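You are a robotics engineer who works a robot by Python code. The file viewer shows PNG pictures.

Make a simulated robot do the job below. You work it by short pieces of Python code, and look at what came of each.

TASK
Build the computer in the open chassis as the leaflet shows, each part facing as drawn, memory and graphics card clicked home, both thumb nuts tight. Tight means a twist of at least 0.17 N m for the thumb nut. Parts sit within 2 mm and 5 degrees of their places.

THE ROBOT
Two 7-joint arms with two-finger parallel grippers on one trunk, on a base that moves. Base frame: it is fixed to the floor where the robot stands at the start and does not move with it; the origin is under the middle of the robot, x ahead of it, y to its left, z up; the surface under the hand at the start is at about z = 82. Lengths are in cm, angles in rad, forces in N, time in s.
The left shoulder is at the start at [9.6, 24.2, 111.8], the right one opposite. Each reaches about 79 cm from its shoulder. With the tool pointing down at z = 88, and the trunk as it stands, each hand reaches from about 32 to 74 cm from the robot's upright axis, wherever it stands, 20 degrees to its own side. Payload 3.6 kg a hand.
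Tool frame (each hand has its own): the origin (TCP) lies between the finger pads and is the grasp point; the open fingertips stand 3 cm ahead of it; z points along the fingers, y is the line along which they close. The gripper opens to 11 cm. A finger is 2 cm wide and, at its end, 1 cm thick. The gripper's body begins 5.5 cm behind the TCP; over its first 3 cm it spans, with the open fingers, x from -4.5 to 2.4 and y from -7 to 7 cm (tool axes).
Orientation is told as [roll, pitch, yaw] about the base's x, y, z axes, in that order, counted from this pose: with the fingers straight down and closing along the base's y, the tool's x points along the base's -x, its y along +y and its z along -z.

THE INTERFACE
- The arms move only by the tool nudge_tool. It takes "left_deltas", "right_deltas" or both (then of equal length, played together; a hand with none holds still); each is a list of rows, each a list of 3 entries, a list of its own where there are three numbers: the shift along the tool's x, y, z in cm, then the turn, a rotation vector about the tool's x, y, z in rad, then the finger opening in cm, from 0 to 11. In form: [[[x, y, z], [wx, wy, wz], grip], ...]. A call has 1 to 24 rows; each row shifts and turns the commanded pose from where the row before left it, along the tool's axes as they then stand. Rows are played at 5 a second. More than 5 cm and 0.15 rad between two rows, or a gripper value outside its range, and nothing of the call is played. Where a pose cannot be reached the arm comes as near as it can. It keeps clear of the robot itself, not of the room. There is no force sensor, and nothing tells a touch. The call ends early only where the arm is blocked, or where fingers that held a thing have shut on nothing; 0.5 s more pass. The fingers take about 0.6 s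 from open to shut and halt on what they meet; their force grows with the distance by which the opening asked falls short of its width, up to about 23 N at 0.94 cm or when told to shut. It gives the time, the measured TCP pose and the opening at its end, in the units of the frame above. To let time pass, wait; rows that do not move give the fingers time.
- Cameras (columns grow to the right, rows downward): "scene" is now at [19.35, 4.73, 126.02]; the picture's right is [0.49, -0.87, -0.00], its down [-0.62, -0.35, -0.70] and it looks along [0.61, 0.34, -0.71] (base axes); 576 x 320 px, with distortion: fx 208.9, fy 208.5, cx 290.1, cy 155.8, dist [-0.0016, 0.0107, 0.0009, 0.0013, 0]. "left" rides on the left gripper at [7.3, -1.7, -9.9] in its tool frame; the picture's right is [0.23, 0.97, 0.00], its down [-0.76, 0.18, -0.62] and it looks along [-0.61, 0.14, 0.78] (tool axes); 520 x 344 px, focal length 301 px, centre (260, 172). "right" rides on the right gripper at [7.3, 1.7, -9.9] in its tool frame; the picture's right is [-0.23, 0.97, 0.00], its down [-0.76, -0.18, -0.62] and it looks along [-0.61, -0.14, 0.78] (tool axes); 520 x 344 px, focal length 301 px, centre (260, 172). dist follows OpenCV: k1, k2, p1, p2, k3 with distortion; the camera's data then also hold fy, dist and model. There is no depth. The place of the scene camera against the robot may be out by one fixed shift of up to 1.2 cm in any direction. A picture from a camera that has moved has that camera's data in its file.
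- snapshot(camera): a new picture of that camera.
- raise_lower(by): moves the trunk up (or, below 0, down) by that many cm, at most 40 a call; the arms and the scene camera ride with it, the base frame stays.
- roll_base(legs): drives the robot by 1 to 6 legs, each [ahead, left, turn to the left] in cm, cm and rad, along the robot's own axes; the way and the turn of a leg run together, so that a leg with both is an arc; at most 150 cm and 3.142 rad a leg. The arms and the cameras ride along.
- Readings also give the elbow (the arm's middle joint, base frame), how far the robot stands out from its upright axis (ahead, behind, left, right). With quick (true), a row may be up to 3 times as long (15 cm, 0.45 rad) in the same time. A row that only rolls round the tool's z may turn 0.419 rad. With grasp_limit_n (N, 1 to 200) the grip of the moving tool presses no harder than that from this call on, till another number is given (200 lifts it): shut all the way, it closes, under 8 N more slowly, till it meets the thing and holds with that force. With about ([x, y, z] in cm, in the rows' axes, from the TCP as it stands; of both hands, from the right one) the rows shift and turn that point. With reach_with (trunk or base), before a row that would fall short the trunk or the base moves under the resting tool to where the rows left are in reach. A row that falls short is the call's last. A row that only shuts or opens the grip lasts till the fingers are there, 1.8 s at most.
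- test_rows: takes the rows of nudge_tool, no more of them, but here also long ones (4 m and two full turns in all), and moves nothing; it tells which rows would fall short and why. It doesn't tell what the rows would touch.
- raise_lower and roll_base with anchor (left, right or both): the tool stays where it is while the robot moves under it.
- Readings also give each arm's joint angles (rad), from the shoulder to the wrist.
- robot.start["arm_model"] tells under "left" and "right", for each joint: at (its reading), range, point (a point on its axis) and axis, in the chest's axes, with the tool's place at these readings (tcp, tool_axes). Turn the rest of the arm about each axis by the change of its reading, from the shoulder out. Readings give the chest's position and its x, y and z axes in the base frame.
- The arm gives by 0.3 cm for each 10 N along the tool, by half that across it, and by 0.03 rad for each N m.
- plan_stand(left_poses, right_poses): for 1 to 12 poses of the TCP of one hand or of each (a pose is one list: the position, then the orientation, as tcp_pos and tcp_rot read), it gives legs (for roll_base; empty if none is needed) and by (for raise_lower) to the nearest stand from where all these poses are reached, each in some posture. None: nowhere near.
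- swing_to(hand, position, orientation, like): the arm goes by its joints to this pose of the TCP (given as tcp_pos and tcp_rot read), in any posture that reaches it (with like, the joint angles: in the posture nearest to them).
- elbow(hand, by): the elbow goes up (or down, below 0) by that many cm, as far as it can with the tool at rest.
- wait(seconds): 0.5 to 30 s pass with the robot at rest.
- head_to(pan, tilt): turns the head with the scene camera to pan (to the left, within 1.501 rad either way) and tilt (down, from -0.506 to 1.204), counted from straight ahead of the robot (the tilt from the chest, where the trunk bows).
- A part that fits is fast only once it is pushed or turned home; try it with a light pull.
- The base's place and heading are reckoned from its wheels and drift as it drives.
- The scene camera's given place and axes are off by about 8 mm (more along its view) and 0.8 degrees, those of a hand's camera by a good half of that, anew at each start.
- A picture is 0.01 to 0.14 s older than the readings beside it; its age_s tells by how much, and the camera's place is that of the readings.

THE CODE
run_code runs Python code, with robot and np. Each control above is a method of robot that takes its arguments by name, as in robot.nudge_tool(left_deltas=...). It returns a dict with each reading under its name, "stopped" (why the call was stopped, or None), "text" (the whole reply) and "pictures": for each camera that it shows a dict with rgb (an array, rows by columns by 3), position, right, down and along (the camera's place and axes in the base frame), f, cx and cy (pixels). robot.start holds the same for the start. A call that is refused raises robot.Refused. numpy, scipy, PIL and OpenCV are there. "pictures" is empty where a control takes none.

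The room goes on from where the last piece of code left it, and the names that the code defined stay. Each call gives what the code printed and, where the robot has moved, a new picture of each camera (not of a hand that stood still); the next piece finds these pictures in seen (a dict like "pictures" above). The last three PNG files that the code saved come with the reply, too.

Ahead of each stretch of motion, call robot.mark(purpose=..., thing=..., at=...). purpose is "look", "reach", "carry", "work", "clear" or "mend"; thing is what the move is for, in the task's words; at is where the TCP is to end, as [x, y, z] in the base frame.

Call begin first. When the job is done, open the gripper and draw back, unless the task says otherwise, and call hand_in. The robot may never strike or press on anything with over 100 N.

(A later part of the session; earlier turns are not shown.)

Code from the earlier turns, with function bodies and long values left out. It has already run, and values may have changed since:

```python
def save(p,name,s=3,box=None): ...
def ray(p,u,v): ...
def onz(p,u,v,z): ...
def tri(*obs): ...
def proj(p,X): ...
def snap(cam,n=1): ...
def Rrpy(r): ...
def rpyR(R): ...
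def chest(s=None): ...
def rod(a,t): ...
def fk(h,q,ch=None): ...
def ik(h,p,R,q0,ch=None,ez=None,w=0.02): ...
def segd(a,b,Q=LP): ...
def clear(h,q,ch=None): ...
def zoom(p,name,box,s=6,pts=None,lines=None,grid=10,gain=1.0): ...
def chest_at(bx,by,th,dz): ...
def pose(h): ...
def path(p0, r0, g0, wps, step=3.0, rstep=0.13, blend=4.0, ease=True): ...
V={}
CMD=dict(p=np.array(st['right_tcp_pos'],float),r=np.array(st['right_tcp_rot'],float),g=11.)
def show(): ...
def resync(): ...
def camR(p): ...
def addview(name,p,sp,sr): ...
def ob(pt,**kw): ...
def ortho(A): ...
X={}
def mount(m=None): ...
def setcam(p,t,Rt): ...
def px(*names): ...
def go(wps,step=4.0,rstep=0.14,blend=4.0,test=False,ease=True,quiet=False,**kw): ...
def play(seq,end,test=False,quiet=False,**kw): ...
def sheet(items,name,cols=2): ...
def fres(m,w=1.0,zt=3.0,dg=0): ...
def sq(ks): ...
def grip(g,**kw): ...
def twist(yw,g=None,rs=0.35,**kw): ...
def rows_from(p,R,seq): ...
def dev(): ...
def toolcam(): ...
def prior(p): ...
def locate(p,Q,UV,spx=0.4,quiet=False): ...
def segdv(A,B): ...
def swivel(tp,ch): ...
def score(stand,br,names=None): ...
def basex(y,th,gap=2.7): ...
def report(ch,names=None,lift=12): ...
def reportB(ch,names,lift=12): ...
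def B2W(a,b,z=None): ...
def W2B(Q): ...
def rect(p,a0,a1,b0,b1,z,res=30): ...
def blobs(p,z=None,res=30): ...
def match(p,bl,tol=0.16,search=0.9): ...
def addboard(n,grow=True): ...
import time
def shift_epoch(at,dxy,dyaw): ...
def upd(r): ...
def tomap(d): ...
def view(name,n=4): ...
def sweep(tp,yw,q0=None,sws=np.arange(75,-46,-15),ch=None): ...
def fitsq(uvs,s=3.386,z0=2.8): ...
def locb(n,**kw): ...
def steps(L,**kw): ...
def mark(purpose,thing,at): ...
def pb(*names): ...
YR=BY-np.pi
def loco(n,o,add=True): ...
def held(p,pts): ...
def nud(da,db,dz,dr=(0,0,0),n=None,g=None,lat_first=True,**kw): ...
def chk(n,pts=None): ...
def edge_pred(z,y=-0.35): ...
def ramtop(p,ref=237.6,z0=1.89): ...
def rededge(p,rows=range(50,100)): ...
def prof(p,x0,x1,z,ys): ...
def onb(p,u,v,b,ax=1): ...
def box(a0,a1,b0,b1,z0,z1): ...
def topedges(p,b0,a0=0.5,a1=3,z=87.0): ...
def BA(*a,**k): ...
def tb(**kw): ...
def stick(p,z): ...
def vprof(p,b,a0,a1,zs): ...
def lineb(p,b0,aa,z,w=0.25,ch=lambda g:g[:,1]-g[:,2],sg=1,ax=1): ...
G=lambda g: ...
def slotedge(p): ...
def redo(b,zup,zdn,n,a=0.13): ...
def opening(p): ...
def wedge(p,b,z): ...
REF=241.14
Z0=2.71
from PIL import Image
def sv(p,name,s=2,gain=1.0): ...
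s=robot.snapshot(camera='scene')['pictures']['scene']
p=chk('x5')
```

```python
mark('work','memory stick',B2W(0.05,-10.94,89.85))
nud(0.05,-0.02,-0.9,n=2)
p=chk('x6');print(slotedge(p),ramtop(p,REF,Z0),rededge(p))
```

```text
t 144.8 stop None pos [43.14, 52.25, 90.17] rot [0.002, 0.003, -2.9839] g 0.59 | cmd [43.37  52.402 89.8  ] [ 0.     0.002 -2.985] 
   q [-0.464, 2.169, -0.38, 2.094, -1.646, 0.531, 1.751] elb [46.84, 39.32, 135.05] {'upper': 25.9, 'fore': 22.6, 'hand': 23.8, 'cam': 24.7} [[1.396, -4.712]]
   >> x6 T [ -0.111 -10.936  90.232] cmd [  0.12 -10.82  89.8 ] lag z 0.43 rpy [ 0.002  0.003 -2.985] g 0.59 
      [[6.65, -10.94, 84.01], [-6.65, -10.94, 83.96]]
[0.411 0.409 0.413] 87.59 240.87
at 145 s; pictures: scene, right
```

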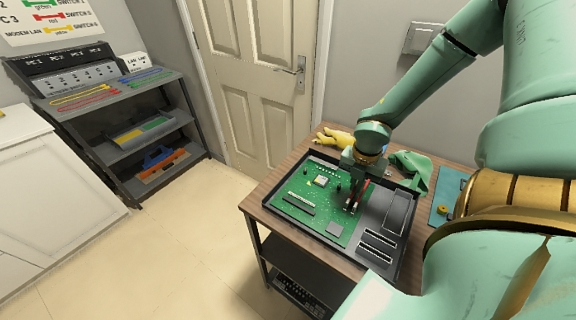

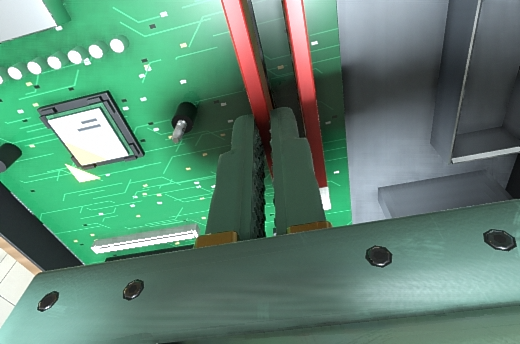

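```python
nud(0,0,-0.35,n=1)
p=chk('x7');print(slotedge(p),ramtop(p,REF,Z0),rededge(p))
```

```text
t 145.3 stop None pos [43.07, 52.3, 90.12] rot [0.002, 0.005, -2.9839] g 0.59 | cmd [43.37  52.402 89.45 ] [ 0.     0.002 -2.985] 
   q [-0.475, 2.169, -0.374, 2.091, -1.656, 0.531, 1.759] elb [46.26, 39.48, 134.78] {'upper': 25.9, 'fore': 22.6, 'hand': 23.8, 'cam': 24.8} [[1.396, -4.712]]
   >> x7 T [ -0.133 -10.898  90.096] cmd [  0.12 -10.82  89.45] lag z 0.65 rpy [ 0.002  0.006 -2.985] g 0.59 
      [[6.64, -10.9, 83.88], [-6.66, -10.9, 83.81]]
[0.453 0.451 0.458] 87.47 240.79
at 145 s; pictures: scene
```

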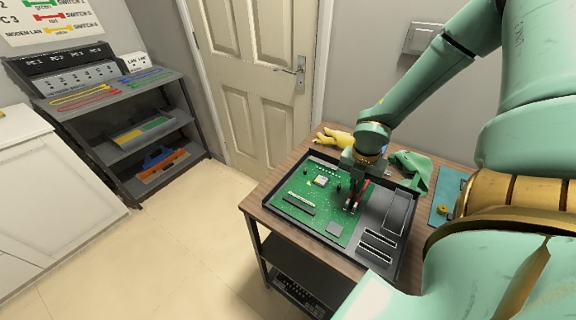

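```python
nud(0,-0.03,-0.35,n=1)
p=chk('x8');print(slotedge(p),ramtop(p,REF,Z0),rededge(p))
```

```text
t 145.9 stop None pos [43.16, 52.25, 89.72] rot [0.002, 0.002, -2.9839] g 0.59 | cmd [43.375 52.372 89.1  ] [ 0.     0.002 -2.985] 
   q [-0.489, 2.159, -0.367, 2.082, -1.662, 0.527, 1.761] elb [46.35, 39.67, 134.49] {'upper': 25.6, 'fore': 22.4, 'hand': 23.8, 'cam': 24.9} [[1.396, -4.712]]
   >> x8 T [ -0.032 -10.914  89.686] cmd [  0.12 -10.85  89.1 ] lag z 0.59 rpy [ 0.002  0.003 -2.985] g 0.59 
      [[6.73, -10.92, 83.45], [-6.57, -10.92, 83.42]]
[0.434 0.431 0.409] 87.04 240.87
at 146 s; pictures: scene, right
```

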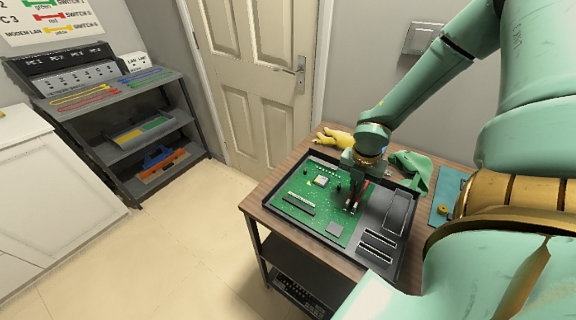

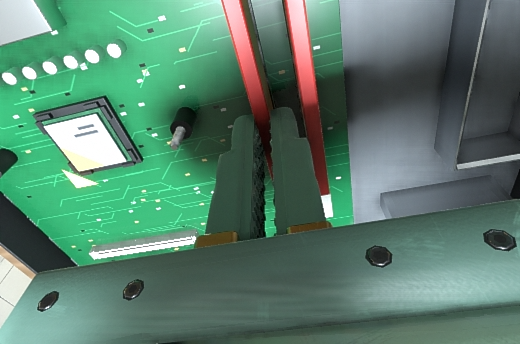

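```python
nud(0,0,0.55,n=1,grasp_limit_n=5)
p=chk('x9');print(slotedge(p),ramtop(p,REF,Z0),rededge(p))
nud(0,0,0.5,n=2)
p=chk('x10');print(slotedge(p),ramtop(p,REF,Z0),rededge(p))
```

```text
t 146.5 stop None pos [43.19, 52.26, 89.51] rot [0.004, 0.002, -2.9839] g 0.68 | cmd [43.375 52.372 89.65 ] [ 0.     0.002 -2.985] 
   q [-0.49, 2.159, -0.367, 2.086, -1.672, 0.525, 1.772] elb [46.58, 39.72, 134.58] {'upper': 25.6, 'fore': 22.5, 'hand': 23.9, 'cam': 25.0} [[1.396, -4.712]]
   >> x9 T [  0.006 -10.94   89.486] cmd [  0.12 -10.85  89.65] lag z -0.16 rpy [ 0.003  0.002 -2.985] g 0.68 
      [[6.76, -10.95, 83.25], [-6.54, -10.94, 83.22]]
[0.409 0.403 0.412] 86.95 240.38
t 147.5 stop None pos [43.19, 52.35, 90.02] rot [0.002, 0.009, -2.9839] g 0.68 | cmd [43.375 52.372 90.15 ] [ 0.     0.002 -2.985] 
   q [-0.471, 2.171, -0.375, 2.094, -1.669, 0.531, 1.773] elb [46.04, 39.81, 134.76] {'upper': 25.9, 'fore': 22.8, 'hand': 24.0, 'cam': 24.9} [[1.396, -4.712]]
   >> x10 T [  0.054 -10.826  90.071] cmd [  0.12 -10.85  90.15] lag z -0.08 rpy [ 0.001  0.01  -2.985] g 0.68 
      [[6.85, -10.83, 83.89], [-6.45, -10.82, 83.76]]
[0.536 0.457 0.536] 119767530.0 -514999762.19
at 148 s; pictures: scene, right
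```

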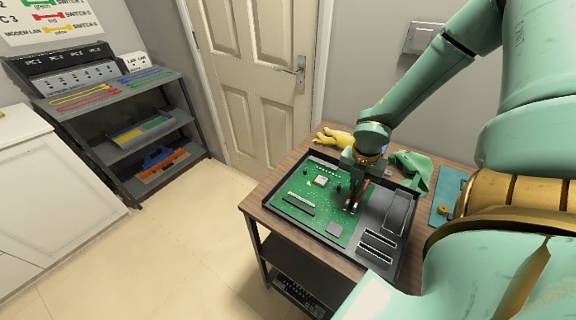

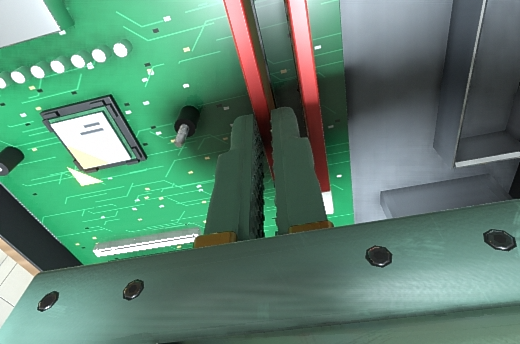

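```python
for n in ['x4','x6','x7','x8','x9','x10']:
    p=V[n];print(n,W2B(p['T']).round(2),topedges(p,-10.94,1.0,3.5),topedges(p,-13.14,1.0,3.5))
sheet([(n,(205,0,345,130),4) for n in ['x7','x8','x9','x10']],'a.png',2)
```

```text
x4 [ -0.02 -11.09  91.63] (np.float64(-10.44), np.float64(-11.19), np.float64(-10.813)) (np.float64(-12.78), np.float64(-13.5), np.float64(-13.138))
x6 [ -0.11 -10.94  90.23] (np.float64(-10.46), np.float64(-11.16), np.float64(-10.805)) (np.float64(-12.81), np.float64(-13.49), np.float64(-13.15))
x7 [ -0.13 -10.9   90.1 ] (np.float64(-10.43), np.float64(-11.15), np.float64(-10.788)) (np.float64(-12.8), np.float64(-13.5), np.float64(-13.15))
x8 [ -0.03 -10.91  89.69] (np.float64(-10.51), np.float64(-11.19), np.float64(-10.848)) (np.float64(-12.81), np.float64(-13.5), np.float64(-13.153))
x9 [  0.01 -10.94  89.49] (np.float64(-10.55), np.float64(-11.22), np.float64(-10.88)) (np.float64(-12.73), np.float64(-13.51), np.float64(-13.115))
x10 [  0.05 -10.83  90.07] (np.float64(-10.43), np.float64(-11.1), np.float64(-10.76)) (np.float64(-12.8), np.float64(-13.49), np.float64(-13.145))
at 148 s; pictures: a.png
```

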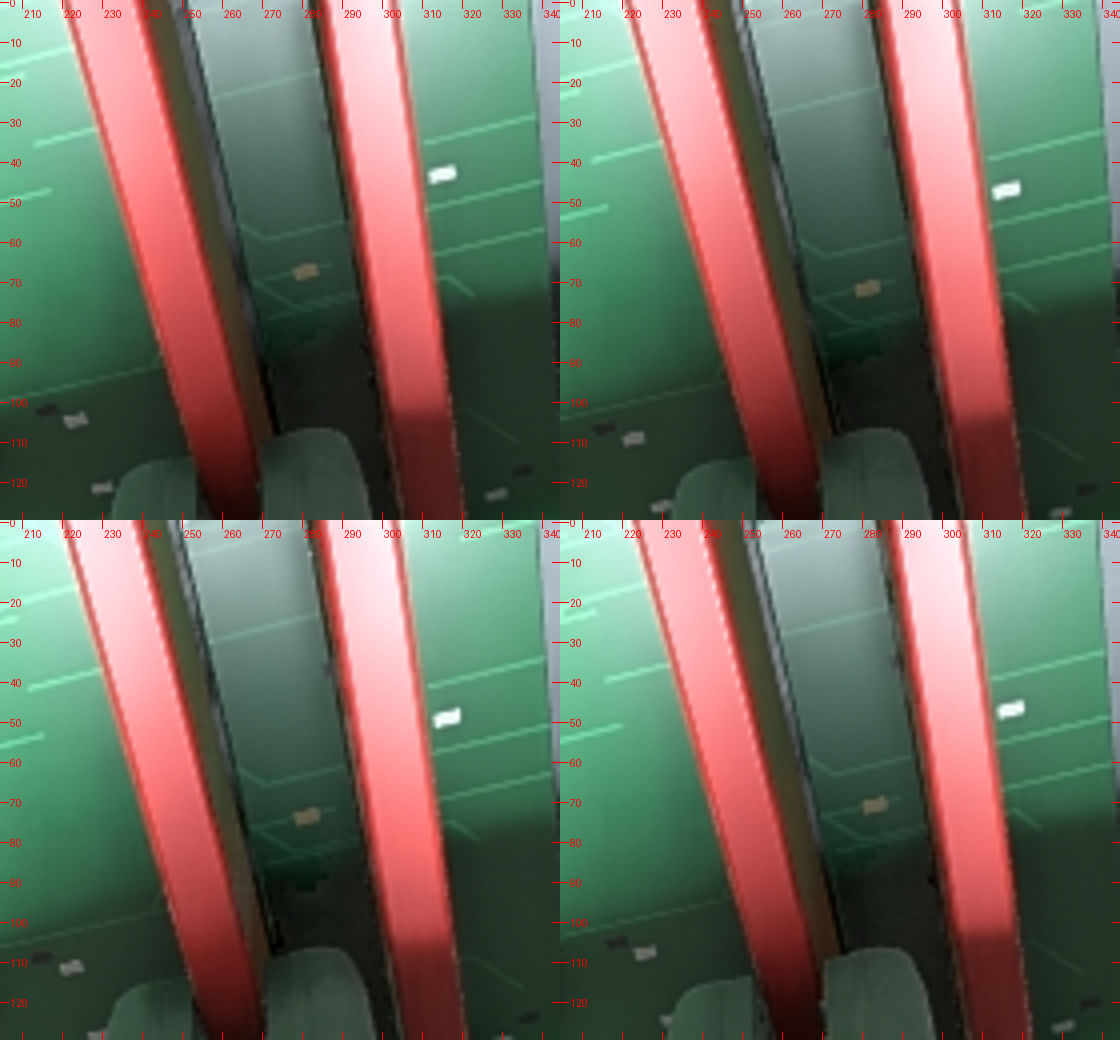

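```python
def rededge2(p,rows=range(40,95)):
    I=p['rgb'];o=[];o2=[]
    for v in rows:
        u=int(249+(v-74.5)*0.29)
        ref=I[v,u-3:u,0].mean();r=I[v,:,0];u0=u
        while r[u]>0.6*ref and u>200:u-=1
        o.append(u+(0.6*ref-r[u])/(r[u+1]-r[u]+1e-9)-(v-74.5)*0.29)
        u=u0
        while r[u]>0.6*ref and u<300:u+=1
        o2.append(u-(0.6*ref-r[u])/(r[u-1]-r[u]+1e-9)-(v-74.5)*0.29)
    return round(float(np.mean(o)),2),round(float(np.mean(o2)),2)
for n in ['x4','x5','x6','x7','x8','x9','x10']:
    p=V[n];e=rededge2(p);print(n,W2B(p['T']).round(2),e,round(np.mean(e),2),round(e[1]-e[0],2))
```

```text
x4 [ -0.02 -11.09  91.63] (241.81, 259.57) 250.69 17.76
x5 [ -0.1  -10.96  90.81] (241.21, 258.77) 249.99 17.56
x6 [ -0.11 -10.94  90.23] (241.2, 258.58) 249.89 17.38
x7 [ -0.13 -10.9   90.1 ] (241.06, 258.48) 249.77 17.42
x8 [ -0.03 -10.91  89.69] (241.25, 258.39) 249.82 17.14
x9 [  0.01 -10.94  89.49] (240.5, 258.07) 249.28 17.57
x10 [  0.05 -10.83  90.07] (242.87, 259.52) 251.2 16.65
at 148 s; pictures: none, as the robot has not moved
```

```python
mark('work','memory sticks',B2W(0.08,-12.04,90.3))
c=W2B(CMD['p']);r=CMD['r']
steps([(B2W(c[0],c[1],90.3),r,1.25),(B2W(c[0],c[1],90.7),r,1.25),(B2W(c[0],c[1]-0.2,91.1),r,1.25),(B2W(c[0],-11.7,91.1),r,1.25),(B2W(c[0],-12.0,90.8),r,1.25)],grasp_limit_n=200)
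p=chk('x11');print(topedges(p,-10.94,1.0,3.5),topedges(p,-13.14,1.0,3.5));sv(p,'a.png')
```

```text
t 149.0 stop None pos [43.49, 51.24, 90.77] rot [0.002, 0.009, -2.9839] g 1.26 | cmd [43.555 51.236 90.8  ] [ 0.     0.002 -2.985] 
   q [-0.41, 2.19, -0.456, 2.129, -1.658, 0.497, 1.766] elb [46.11, 39.21, 136.25] {'upper': 26.3, 'fore': 22.0, 'hand': 22.7, 'cam': 23.7} [[1.396, -4.712]]
   >> x11 T [  0.082 -12.09   90.804] cmd [  0.12 -12.    90.8 ] lag z 0.00 rpy [ 0.001  0.009 -2.985] g 1.26 
      [[6.87, -12.09, 84.61], [-6.42, -12.08, 84.5]]
(np.float64(-10.41), np.float64(-11.08), np.float64(-10.743)) (np.float64(-12.81), np.float64(-13.53), np.float64(-13.168))
at 149 s; pictures: scene, right, a.png
```

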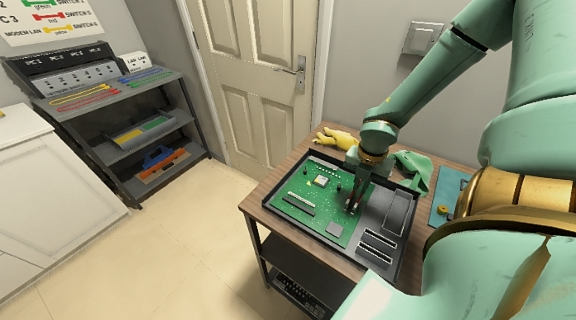

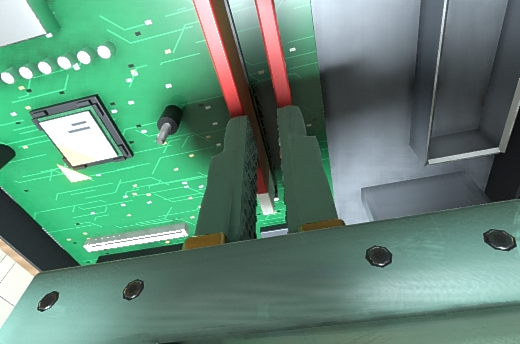

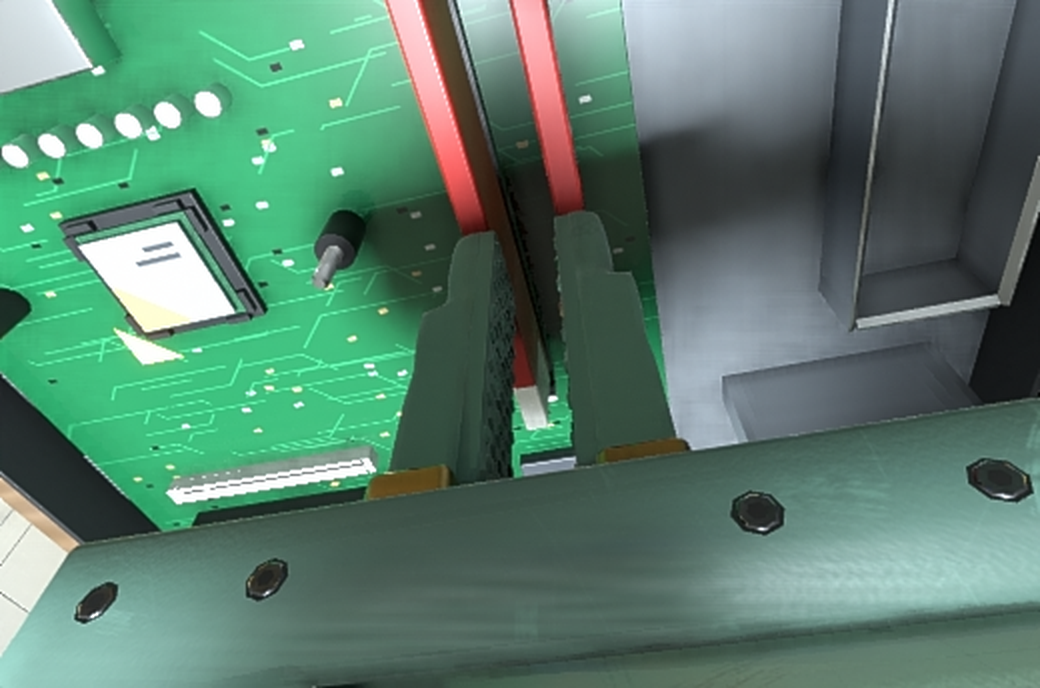

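```python
nud(0,0,-0.9,n=2,quiet=True)
p=chk('x12');print(topedges(p,-10.94,1.5,3.5,87.1),topedges(p,-13.14,1.5,3.5,87.1))
nud(0,-0.1,-0.8,n=2)
p=chk('x13');print(topedges(p,-10.94,1.5,3.5,87.1),topedges(p,-13.14,1.5,3.5,87.1));sv(p,'a.png')
```

```text
>> x12 T [  0.035 -12.061  90.425] cmd [  0.12 -12.    89.9 ] lag z 0.52 rpy [ 0.002  0.012 -2.984] g 1.26 
      [[6.85, -12.06, 84.25], [-6.45, -12.07, 84.1]]
(np.float64(-10.43), np.float64(-11.1), np.float64(-10.76)) (np.float64(-12.78), np.float64(-13.5), np.float64(-13.138))
t 150.2 stop None pos [43.4, 51.17, 90.43] rot [-0.001, 0.014, -2.9839] g 1.3 | cmd [43.57  51.138 89.1  ] [ 0.     0.002 -2.985] 
   q [-0.436, 2.178, -0.438, 2.115, -1.684, 0.496, 1.787] elb [46.33, 38.98, 135.53] {'upper': 26.3, 'fore': 21.9, 'hand': 22.8, 'cam': 23.8} [[1.396, -4.887]]
   >> x13 T [  0.028 -12.071  90.403] cmd [  0.12 -12.1   89.1 ] lag z 1.30 rpy [-0.002  0.014 -2.984] g 1.3 
      [[6.86, -12.05, 84.25], [-6.44, -12.05, 84.06]]
(np.float64(-10.42), np.float64(-11.09), np.float64(-10.75)) (np.float64(-12.78), np.float64(-13.51), np.float64(-13.14))
at 150 s; pictures: scene, right, a.png
```

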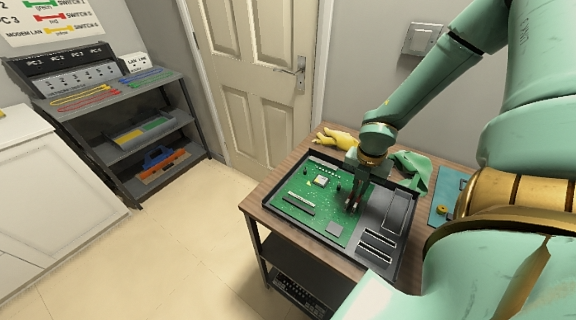

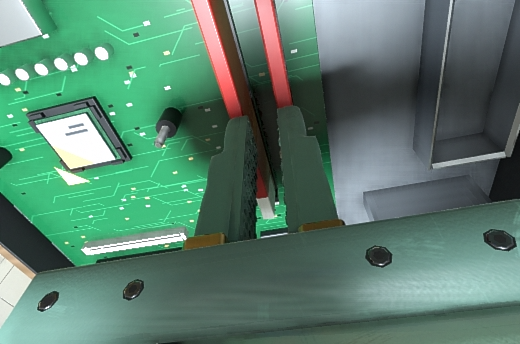

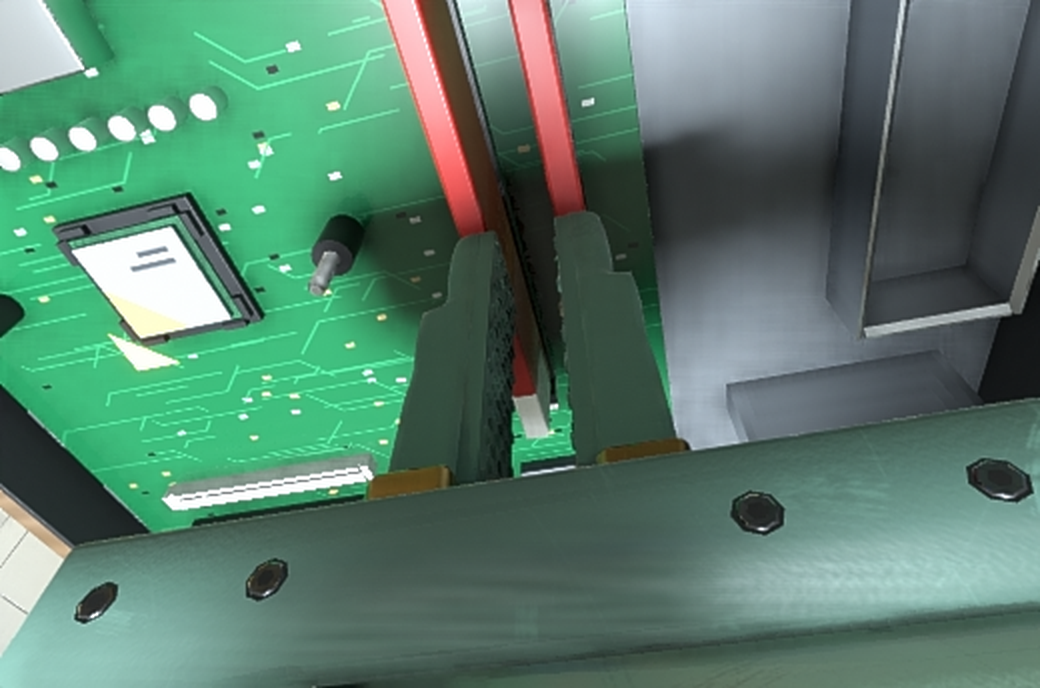

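```python
for n,p in V.items():
    if 'T' in p and abs(W2B(p['T'])[0])<6 and abs(W2B(p['T'])[1]+12)<8:
        try: print(n,W2B(p['T']).round(2),[float(x) for x in topedges(p,-10.94,1.5,3.5,87.15)],[float(x) for x in topedges(p,-13.14,1.5,3.5,87.15)])
        except Exception as e: print(n,e)
```

```text
v11 [ 2.22 -5.55 97.96] [-10.35, -10.26, -10.303] [-12.14, -12.14, -12.14]
v16 [  5.49 -12.15  98.88] [-11.81, -11.94, -11.87] [-13.74, -13.87, -13.805]
v20 [  0.03 -10.99  91.69] [-10.19, -11.35, -10.77] [-13.24, -12.84, -13.038]
v21 [  0.05 -10.91  89.9 ] [-10.37, -11.39, -10.88] [-13.2, -12.81, -13.005]
v22 [  0.04 -10.94  89.52] [-10.47, -11.45, -10.958] [-13.2, -12.82, -13.008]
v23 [ -0.01 -10.87  89.09] [-10.48, -11.43, -10.953] [-13.12, -12.73, -12.923]
v24 [  0.2  -10.87  88.83] [-10.48, -11.15, -10.815] [-13.12, -12.73, -12.92]
v25 [  0.09 -10.97  88.38] [-10.61, -11.27, -10.938] [-13.21, -12.84, -13.023]
v26 [  0.2  -10.97  88.95] [-10.59, -11.54, -11.063] [-13.21, -12.82, -13.015]
v30 [  0.31 -13.16  91.26] [-10.56, -11.22, -10.885] [-12.43, -13.56, -12.993]
v31 [  0.01 -13.07  90.82] [-10.56, -11.21, -10.883] [-12.43, -13.51, -12.968]
v32 [  0.05 -13.17  90.06] [-10.56, -11.23, -10.893] [-12.64, -13.67, -13.153]
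v33 [  0.04 -13.07  89.47] [-10.55, -11.23, -10.888] [-12.65, -13.32, -12.98]
v34 [  0.02 -13.09  88.49] [-10.55, -11.23, -10.89] [-12.65, -13.32, -12.985]
v35 [ -0.04 -13.09  88.53] [-10.55, -11.23, -10.888] [-12.65, -13.33, -12.988]
v36 [  0.06 -13.12  88.66] [-10.56, -11.23, -10.893] [-12.65, -13.34, -12.995]
v37 [ -0.09 -13.11  88.5 ] [-10.54, -11.22, -10.878] [-12.66, -13.34, -13.0]
v38 [  0.02 -13.16  88.08] [-10.57, -11.25, -10.905] [-12.79, -13.44, -13.115]
v39 [  0.02 -13.16  87.88] [-10.56, -11.25, -10.903] [-12.8, -13.45, -13.123]
v40 [  0.15 -13.12  88.51] [-10.55, -11.23, -10.89] [-12.75, -13.4, -13.073]
v47 [  1.9  -10.82  93.04] [-10.1, -10.76, -10.43] [-12.72, -13.48, -13.095]
v48 [  0.07 -10.63  91.36] [-10.11, -10.74, -10.42] [-12.78, -13.48, -13.128]
v49 [  0.04 -10.51  89.  ] [-10.11, -10.74, -10.425] [-12.78, -13.48, -13.13]
v50 [  0.02 -10.92  89.08] [-10.54, -11.2, -10.865] [-12.8, -13.49, -13.143]
v51 [  0.1  -10.98  89.41] [-10.56, -11.24, -10.898] [-12.74, -13.49, -13.11]
v52 [  0.07 -10.98  90.24] [-10.43, -11.13, -10.778] [-12.75, -13.49, -13.115]
v53 [  0.08 -10.98  90.08] [-10.46, -11.17, -10.81] [-12.74, -13.48, -13.11]
v54 [  0.04 -10.94  89.46] [-10.49, -11.18, -10.835] [-12.82, -13.49, -13.153]
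v55 [  0.03 -10.9   89.16] [-10.48, -11.16, -10.818] [-12.8, -13.48, -13.138]
v56 [  0.05 -10.96  89.32] [-10.5, -11.2, -10.848] [-12.8, -13.48, -13.138]
v57 [  0.04 -10.97  89.2 ] [-10.53, -11.22, -10.87] [-12.81, -13.48, -13.143]
v58 [  0.02 -10.95  88.8 ] [-10.51, -11.19, -10.848] [-12.8, -13.48, -13.135]
v59 [  0.02 -11.04  90.04] [-10.4, -11.14, -10.77] [-12.75, -13.49, -13.118]
v60 [  0.01 -11.02  88.9 ] [-10.57, -11.26, -10.913] [-12.79, -13.47, -13.13]
v61 [  0.01 -11.    88.88] [-10.55, -11.23, -10.89] [-12.78, -13.48, -13.128]
v62 [  0.02 -10.99  88.88] [-10.55, -11.23, -10.888] [-12.79, -13.48, -13.133]
v63 [  0.01 -10.99  88.88] [-10.55, -11.24, -10.89] [-12.79, -13.47, -13.13]
v64 [  0.02 -10.91  89.24] [-10.4, -11.1, -10.748] [-12.79, -13.48, -13.135]
v65 [  0.01 -10.87  88.92] [-10.41, -11.09, -10.75] [-12.79, -13.48, -13.133]
w0 [  0.01 -10.88  88.91] [-10.42, -11.1, -10.755] [-12.79, -13.48, -13.13]
w1 [  0.01 -10.89  88.91] [-10.42, -11.12, -10.77] [-12.79, -13.48, -13.13]
w2 [  0.01 -10.9   88.87] [-10.44, -11.14, -10.785] [-12.79, -13.48, -13.135]
w3 [  0.01 -10.91  88.82] [-10.46, -11.15, -10.803] [-12.8, -13.49, -13.14]
w4 [  0.01 -10.93  88.81] [-10.47, -11.16, -10.815] [-12.8, -13.48, -13.138]
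w5 [  0.02 -10.94  88.82] [-10.48, -11.18, -10.825] [-12.8, -13.48, -13.138]
w6 [  0.02 -10.99  88.9 ] [-10.53, -11.23, -10.878] [-12.8, -13.48, -13.14]
w8 [  0.02 -10.94  88.93] [-10.48, -11.18, -10.825] [-12.8, -13.48, -13.135]
w9 [ -0.04 -10.93  88.38] [-10.5, -11.19, -10.84] [-12.79, -13.47, -13.13]
x0 [ 0.02 -9.31 87.77] [-11.1, -10.73, -10.913] [-12.79, -13.48, -13.13]
x1 [ 0.07 -9.31 89.35] [-11.11, -10.72, -10.913] [-12.78, -13.49, -13.133]
x2 [ 0.01 -9.34 89.67] [-11.12, -10.73, -10.92] [-12.79, -13.49, -13.138]
x3 [ -0.02 -11.09  91.63] [-10.46, -11.21, -10.83] [-12.77, -13.5, -13.13]
x4 [ -0.02 -11.09  91.63] [-10.46, -11.22, -10.835] [-12.77, -13.49, -13.128]
x5 [ -0.1  -10.96  90.81] [-10.41, -11.16, -10.783] [-12.83, -13.48, -13.153]
x6 [ -0.11 -10.94  90.23] [-10.47, -11.18, -10.823] [-12.81, -13.48, -13.143]
x7 [ -0.13 -10.9   90.1 ] [-10.46, -11.15, -10.803] [-12.8, -13.49, -13.143]
x8 [ -0.03 -10.91  89.69] [-10.54, -11.2, -10.87] [-12.81, -13.48, -13.143]
x9 [  0.01 -10.94  89.49] [-10.57, -11.23, -10.895] [-12.81, -13.49, -13.148]
x10 [  0.05 -10.83  90.07] [-10.45, -11.11, -10.778] [-12.79, -13.48, -13.133]
x11 [  0.08 -12.09  90.8 ] [-10.44, -11.1, -10.77] [-12.81, -13.53, -13.17]
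x12 [  0.04 -12.06  90.42] [-10.44, -11.1, -10.768] [-12.79, -13.5, -13.143]
x13 [  0.03 -12.07  90.4 ] [-10.43, -11.11, -10.768] [-12.78, -13.51, -13.143]
at 150 s; pictures: none, as the robot has not moved
```

```python
mark('clear','memory sticks',B2W(0.1,-12.2,91.5))
nud(0,-0.1,0.95,n=2,quiet=True)
p=chk('x14');print(topedges(p,-10.94,1.5,3.5,87.15),topedges(p,-13.14,1.5,3.5,87.15))
```

```text
>> x14 T [  0.05  -12.108  90.414] cmd [  0.12 -12.2   90.05] lag z 0.36 rpy [-0.001  0.009 -2.984] g 1.3 
      [[6.85, -12.08, 84.23], [-6.45, -12.1, 84.1]]
(np.float64(-10.48), np.float64(-11.14), np.float64(-10.808)) (np.float64(-12.82), np.float64(-13.53), np.float64(-13.17))
at 151 s; pictures: scene
```

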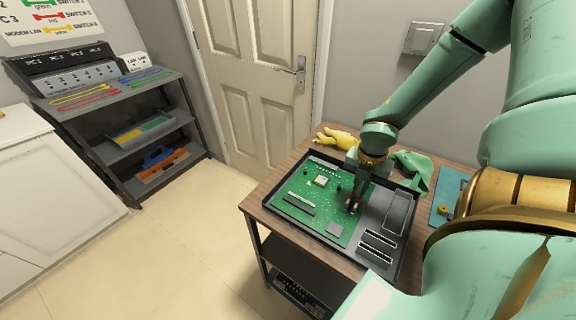

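```python
mark('reach','cooler',B2W(16.9,-11,93.6))
go([(B2W(0.12,-12.05,91.6),YR,1.25),(B2W(3,-11.8,97),YR,4),(B2W(11,-11.2,99.3),YR,8.5),(B2W(16.9,-11,98.2),YR,8.5)],step=3.5,blend=3)
p=view('c1');sv(p,'a.png')
```

```text
t 152.9 stop None pos [59.94, 54.62, 98.09] rot [-0.003, 0.002, -2.9849] g 8.35 | cmd [59.972 54.848 98.2  ] [ 0.     0.    -2.985] 
   q [-0.169, 2.028, -0.489, 1.515, -1.218, 1.038, 0.714] elb [48.06, 34.03, 133.81] {'upper': 24.3, 'fore': 26.7, 'hand': 29.9, 'cam': 33.8} [[3.142, -3.665]]
at 153 s; pictures: scene, right, a.png
```

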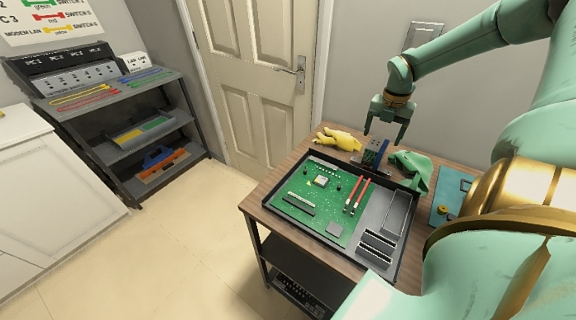

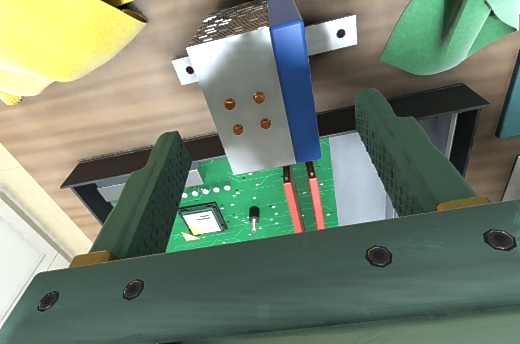

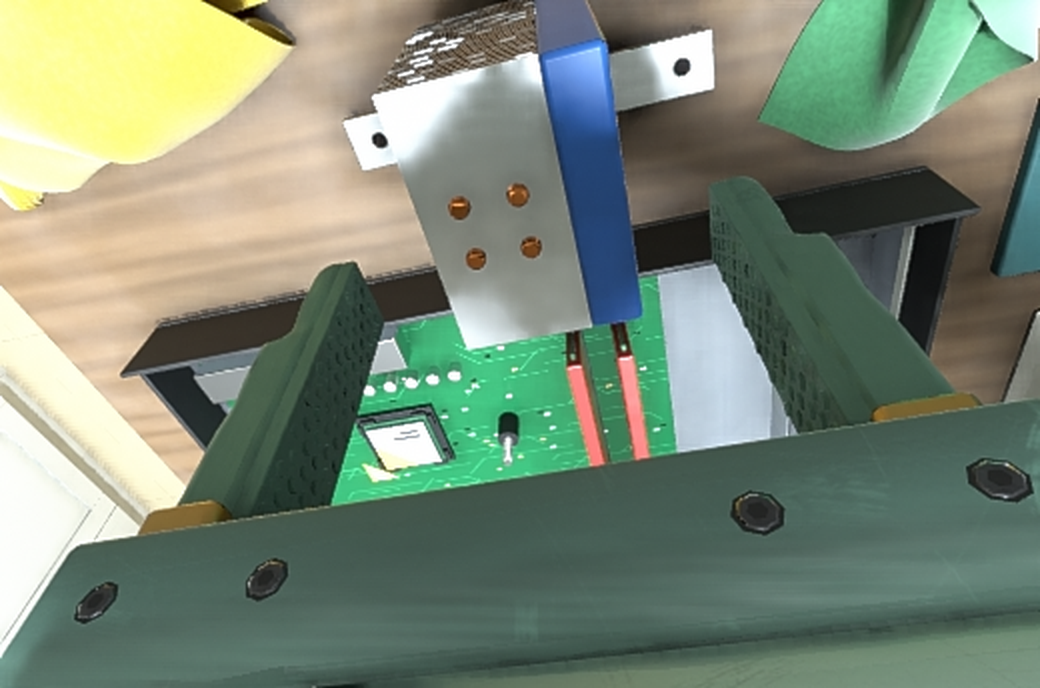

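```python
p=V['c1']
def darkc(p,u,v,r=7,ch=None,frac=0.5):
    I=p['rgb'].mean(2) if ch is None else p['rgb'][...,ch]
    for _ in range(3):
        u0,v0=int(round(u)),int(round(v));S=I[v0-r:v0+r+1,u0-r:u0+r+1];vv,uu=np.mgrid[v0-r:v0+r+1,u0-r:u0+r+1]
        m=(uu-u)**2+(vv-v)**2<=r*r;hi=np.percentile(S[m],85);lo=S[m].min();w=np.clip((hi-S)/(hi-lo)-0.25,0,0.5)*m
        u,v=(uu*w).sum()/w.sum(),(vv*w).sum()/w.sum()
    return round(u,2),round(v,2)
hL=darkc(p,189.5,70,6);hR=darkc(p,341,33,7);print(hL,hR)
for k,uv in dict(hL=hL,hR=hR).items():print(k,W2B(onz(p,*uv,83.15)))
for k,uv in dict(bl=(186,48),br=(303.5,20),fr=(320.5,158),fl=(233.5,173.5)).items():print(k,W2B(onz(p,*uv,93.1)))
print(W2B(p['T']),rpyR(p['RT']))
zoom(p,'a.png',(160,0,370,185),5)
```

```text
(np.float64(189.41), np.float64(69.77)) (np.float64(340.49), np.float64(33.09))
hL [16.896 -4.9   83.15 ]
hR [ 16.877 -17.195  83.15 ]
bl [20.854 -8.303 93.1  ]
br [ 20.768 -13.842  93.1  ]
fr [ 13.02  -13.738  93.1  ]
fl [13.065 -8.311 93.1  ]
[ 16.811 -11.252  98.067] [-0.003  0.003 -2.985]
at 153 s; pictures: a.png
```

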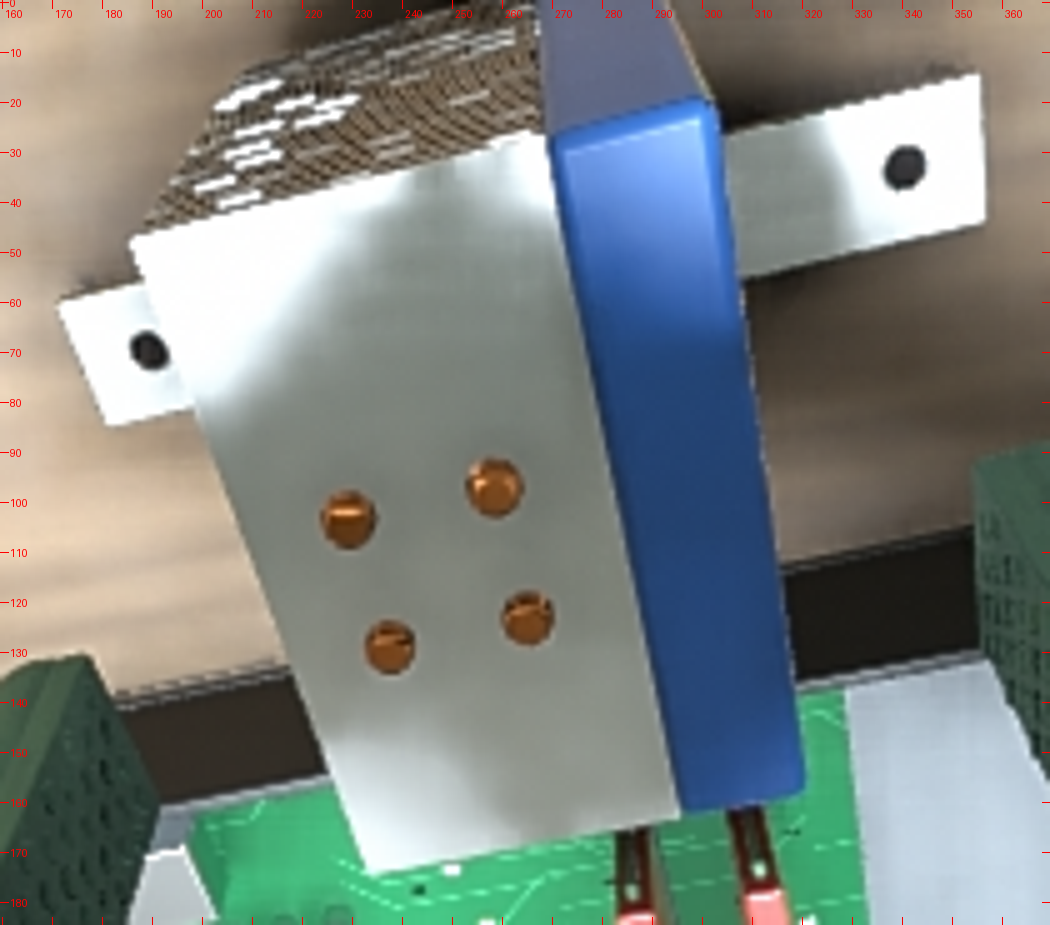

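```python
go([(B2W(16.97,-10.88,96.6),YR,8.0),(B2W(16.97,-10.88,93.6),YR,7.0)],step=2,blend=1)
p=view('c2');print(W2B(p['T']),rpyR(p['RT']))
hR2=darkc(p,*proj(p,[onz(V['c1'],*hR,82.96)])[0],8);print(hR2,W2B(onz(p,*hR2,82.96)),W2B(onz(V['c1'],*hR,82.96)))
sv(p,'a.png')
```

```text
t 154.2 stop None pos [59.92, 54.88, 93.58] rot [-0.002, -0.003, -2.9859] g 6.92 | cmd [60.022 54.977 93.6  ] [ 0.     0.    -2.985] 
   q [-0.339, 1.941, -0.358, 1.463, -1.271, 0.986, 0.761] elb [49.04, 35.01, 130.68] {'upper': 22.3, 'fore': 24.1, 'hand': 30.2, 'cam': 34.2} [[3.316, -3.665]]
[ 16.906 -10.997  93.542] [-0.     0.    -2.986]
(np.float64(357.33), np.float64(51.79)) [ 16.808 -17.179  82.96 ] [ 16.82  -17.229  82.96 ]
at 154 s; pictures: scene, right, a.png
```

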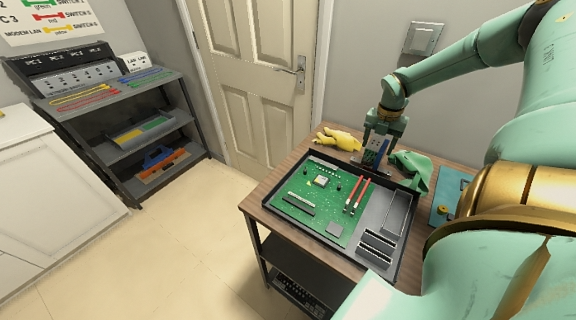

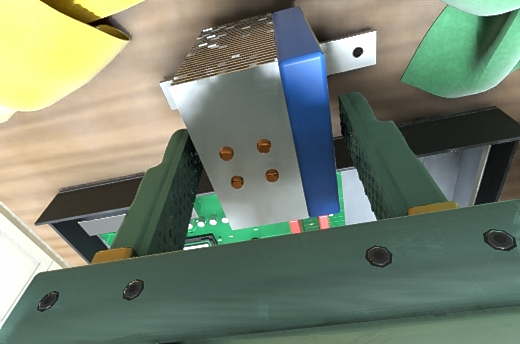

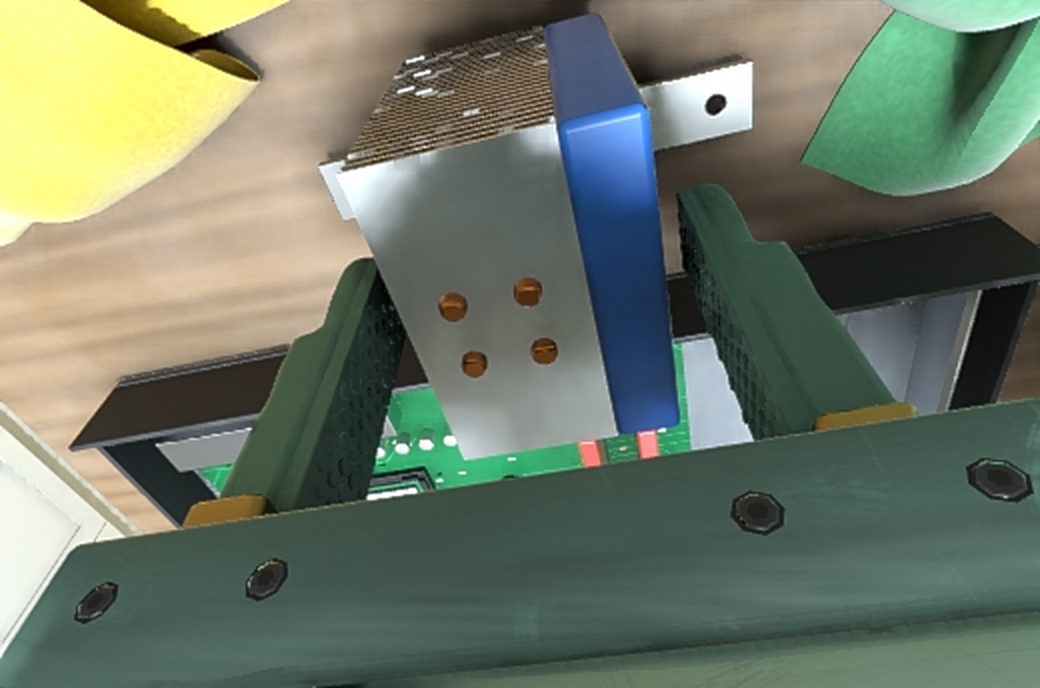

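```python
grip(0)
p=view('c3')
mark('carry','cooler',B2W(0.13,0.075,95.8))
go([(B2W(16.97,-10.88,101.0),YR,0),(B2W(8,-4.5,101.8),YR,0),(B2W(0.25,0.1,101.0),YR,0),(B2W(0.25,0.1,98.6),YR,0)],step=3,blend=2.5)
p=locb('c4');print(W2B(p['T']),rpyR(p['RT']));sv(p,'a.png')
```

```text
t 155.1 stop None pos [59.92, 54.88, 93.57] rot [0.0, -0.003, -2.9859] g 5.57 | cmd [60.022 54.977 93.6  ] [ 0.     0.    -2.985] 
   q [-0.344, 1.941, -0.353, 1.461, -1.272, 0.988, 0.761] elb [49.04, 35.01, 130.68] {'upper': 22.3, 'fore': 24.1, 'hand': 30.2, 'cam': 34.2} [[3.316, -3.665]]
t 157.8 stop None pos [41.54, 63.09, 98.7] rot [-0.002, -0.003, -2.9859] g 5.57 | cmd [41.791 63.208 98.6  ] [ 0.     0.    -2.985] 
   q [-0.487, 2.321, -0.068, 1.888, -1.239, 0.84, 1.393] elb [43.36, 42.81, 138.46] {'upper': 28.2, 'fore': 33.3, 'hand': 34.9, 'cam': 34.4} [[1.745, -4.363]]
located [41.767 63.072 98.631] [-0.    -0.    -2.985] shift [ 0.15   0.001 -0.026] rms 0.12 n 16
[ 0.204 -0.03  98.631] [-0.    -0.    -2.985]
at 158 s; pictures: scene, right, a.png
```

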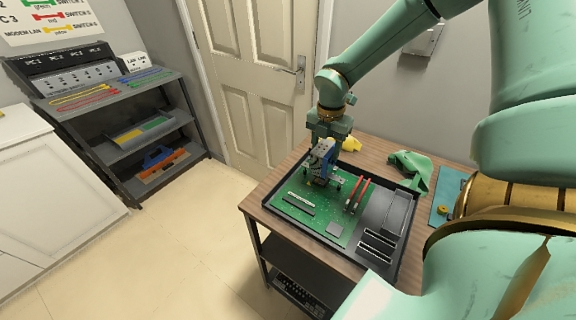

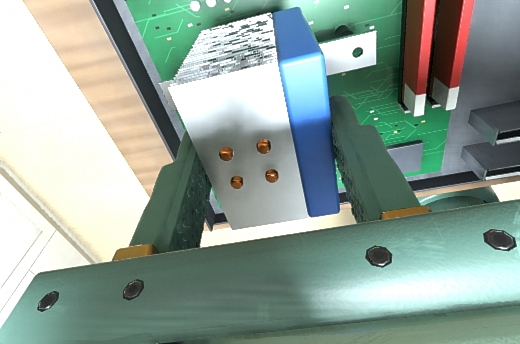

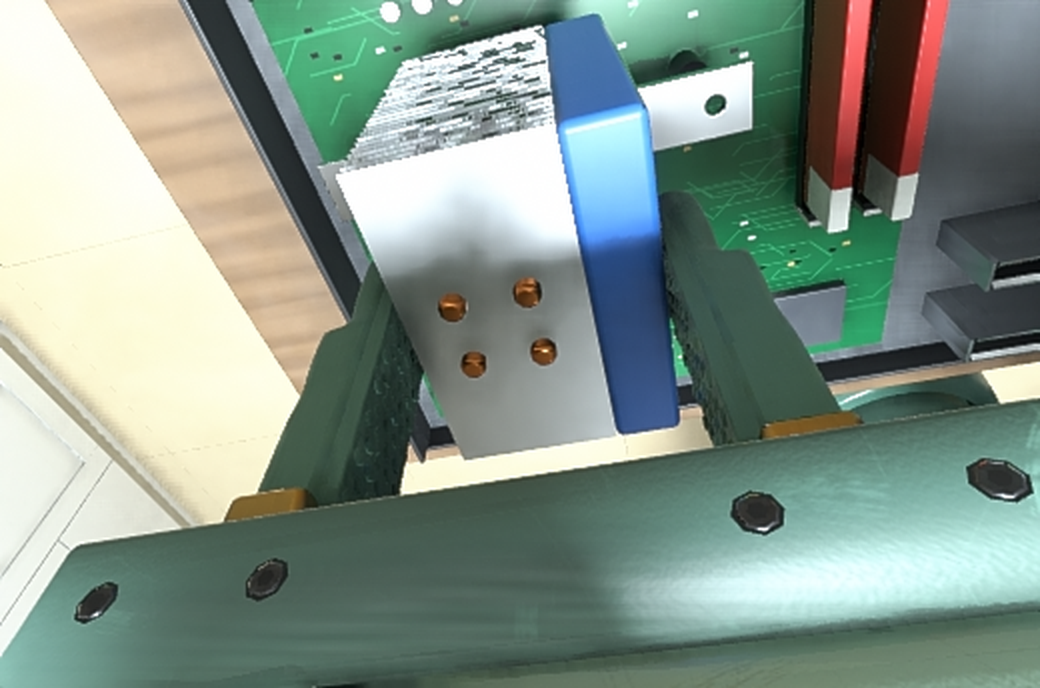

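```python
p=V['c4']
for n in('c2','c3','c4'):
    q=V[n];print(n,darkc(q,357.3,51.8,7),[tuple(map(float,darkc(q,u,v,11,ch=2))) for u,v in((226,153),(263.5,146),(237,182),(272,175.5))])
def totool(p,Q):return (np.array(Q)-p['T'])@p['RT']
def ontoolz(p,u,v,z,ax=2):
    o,d=ray(p,u,v);o=totool(p,o);d=d@p['RT'];return o+d*(z-o[ax])/d[ax]
uv=darkc(V['c3'],357.3,51.8,7)
for z in(10.4,10.5,10.6):print(ontoolz(p,*uv,z))
h=ontoolz(p,*uv,10.55);HOL=[h,h+[0.02,-12.39,0]]
print(held(p,HOL),[k for k in X if 'stud' in k.lower()])
for k in X:
    if 'stud' in k.lower() or k.startswith('st'):print(k,W2B(X[k]))
```

```text
c2 (np.float64(357.33), np.float64(51.79)) [(226.27, 153.24), (263.57, 145.74), (236.73, 181.44), (271.71, 174.99)]
c3 (np.float64(357.16), np.float64(51.97)) [(225.85, 153.75), (263.46, 146.46), (236.55, 181.73), (271.37, 175.31)]
c4 (np.float64(357.24), np.float64(51.89)) [(225.65, 153.69), (263.11, 146.2), (236.35, 181.73), (271.11, 174.9)]
[-0.036  6.134 10.4  ]
[-0.073  6.158 10.5  ]
[-0.11   6.181 10.6  ]
[[ 0.106 -6.197 88.08 ]
 [ 0.133  6.193 88.083]] ['studR', 'studL']
studR [ 0.16  -6.132 86.637]
studL [ 0.161  6.261 86.636]
stoR [ 0.114 -6.137 84.991]
stoL [ 0.125  6.234 84.991]
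at 158 s; pictures: none, as the robot has not moved
```

```python
nud(0.03,0.05,-1.0,n=2,quiet=True)
p=chk('c5',HOL);zoom(p,'a.png',(320,15,390,85),10,pts=[X['studR'],X['stoR']])
```

```text
>> c5 T [ 0.28  -0.032 97.592] cmd [ 0.28  0.15 97.6 ] lag z -0.01 rpy [-0.    -0.001 -2.985] g 5.57 
      [[0.17, -6.2, 87.04], [0.2, 6.19, 87.04]]
at 158 s; pictures: scene, right, a.png
```

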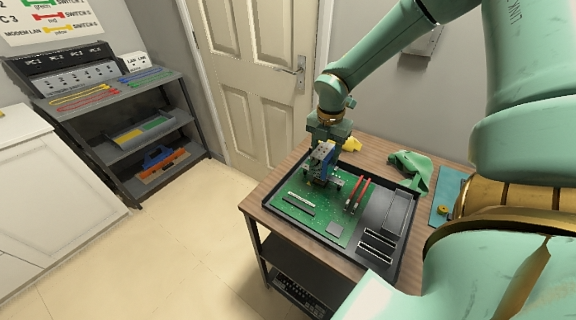

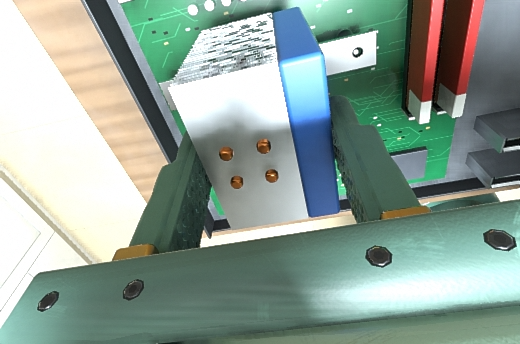

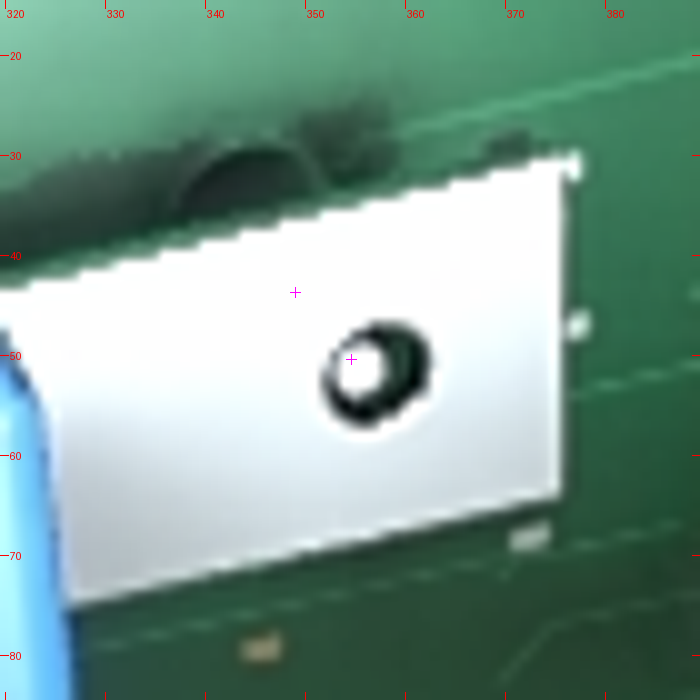

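```python
nud(-0.04,0.06,-0.9,n=2,quiet=True)
p=chk('c6',HOL);zoom(p,'a.png',(320,15,390,85),10,pts=[X['studR'],X['stoR']])
```

```text
>> c6 T [ 0.195  0.099 96.676] cmd [ 0.24  0.21 96.7 ] lag z -0.02 rpy [-0.    -0.001 -2.984] g 5.57 
      [[0.09, -6.07, 86.13], [0.11, 6.32, 86.13]]
at 159 s; pictures: scene, right, a.png
```

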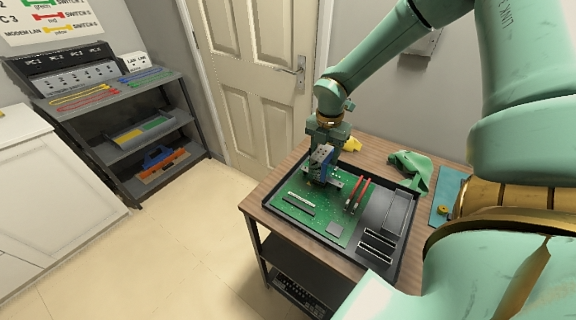

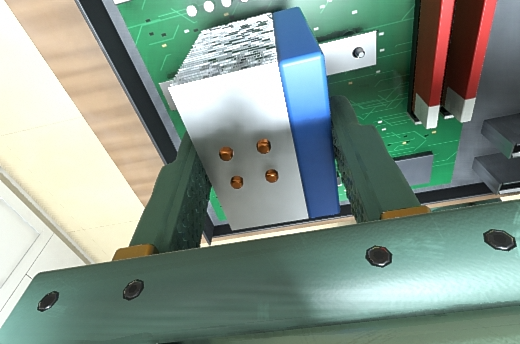

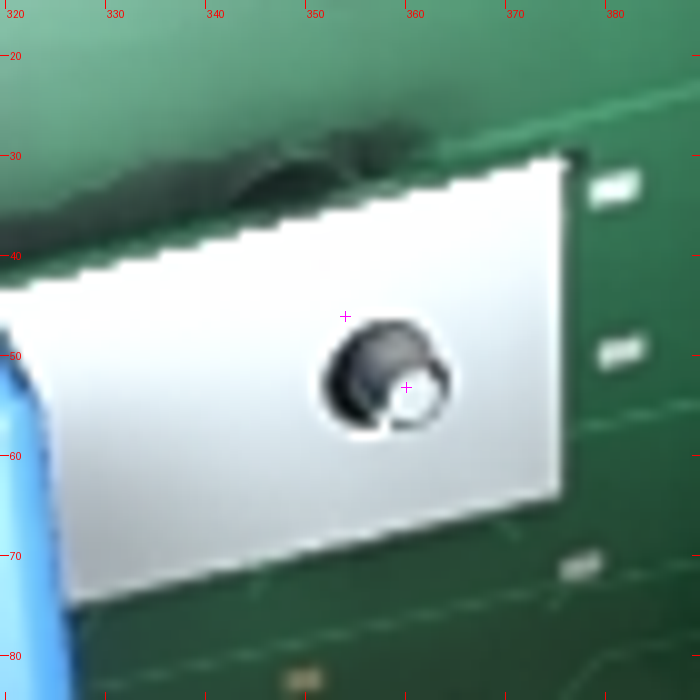

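```python
nud(0.02,-0.03,-1.1,n=2,quiet=True)
p=chk('c7',HOL);zoom(p,'a.png',(320,15,390,85),10,pts=[X['studR'],X['stoR']])
print([tuple(map(float,darkc(p,u,v,11,ch=2))) for u,v in((226,153),(263.5,146),(237,182),(272,175.5))])
```

```text
>> c7 T [ 0.156  0.131 96.012] cmd [ 0.26  0.18 95.6 ] lag z 0.41 rpy [ 0.001  0.004 -2.984] g 5.57 
      [[0.11, -6.05, 85.47], [0.12, 6.34, 85.46]]
[(225.68, 153.69), (263.1, 146.08), (236.35, 181.76), (271.08, 174.93)]
at 160 s; pictures: scene, right, a.png
```

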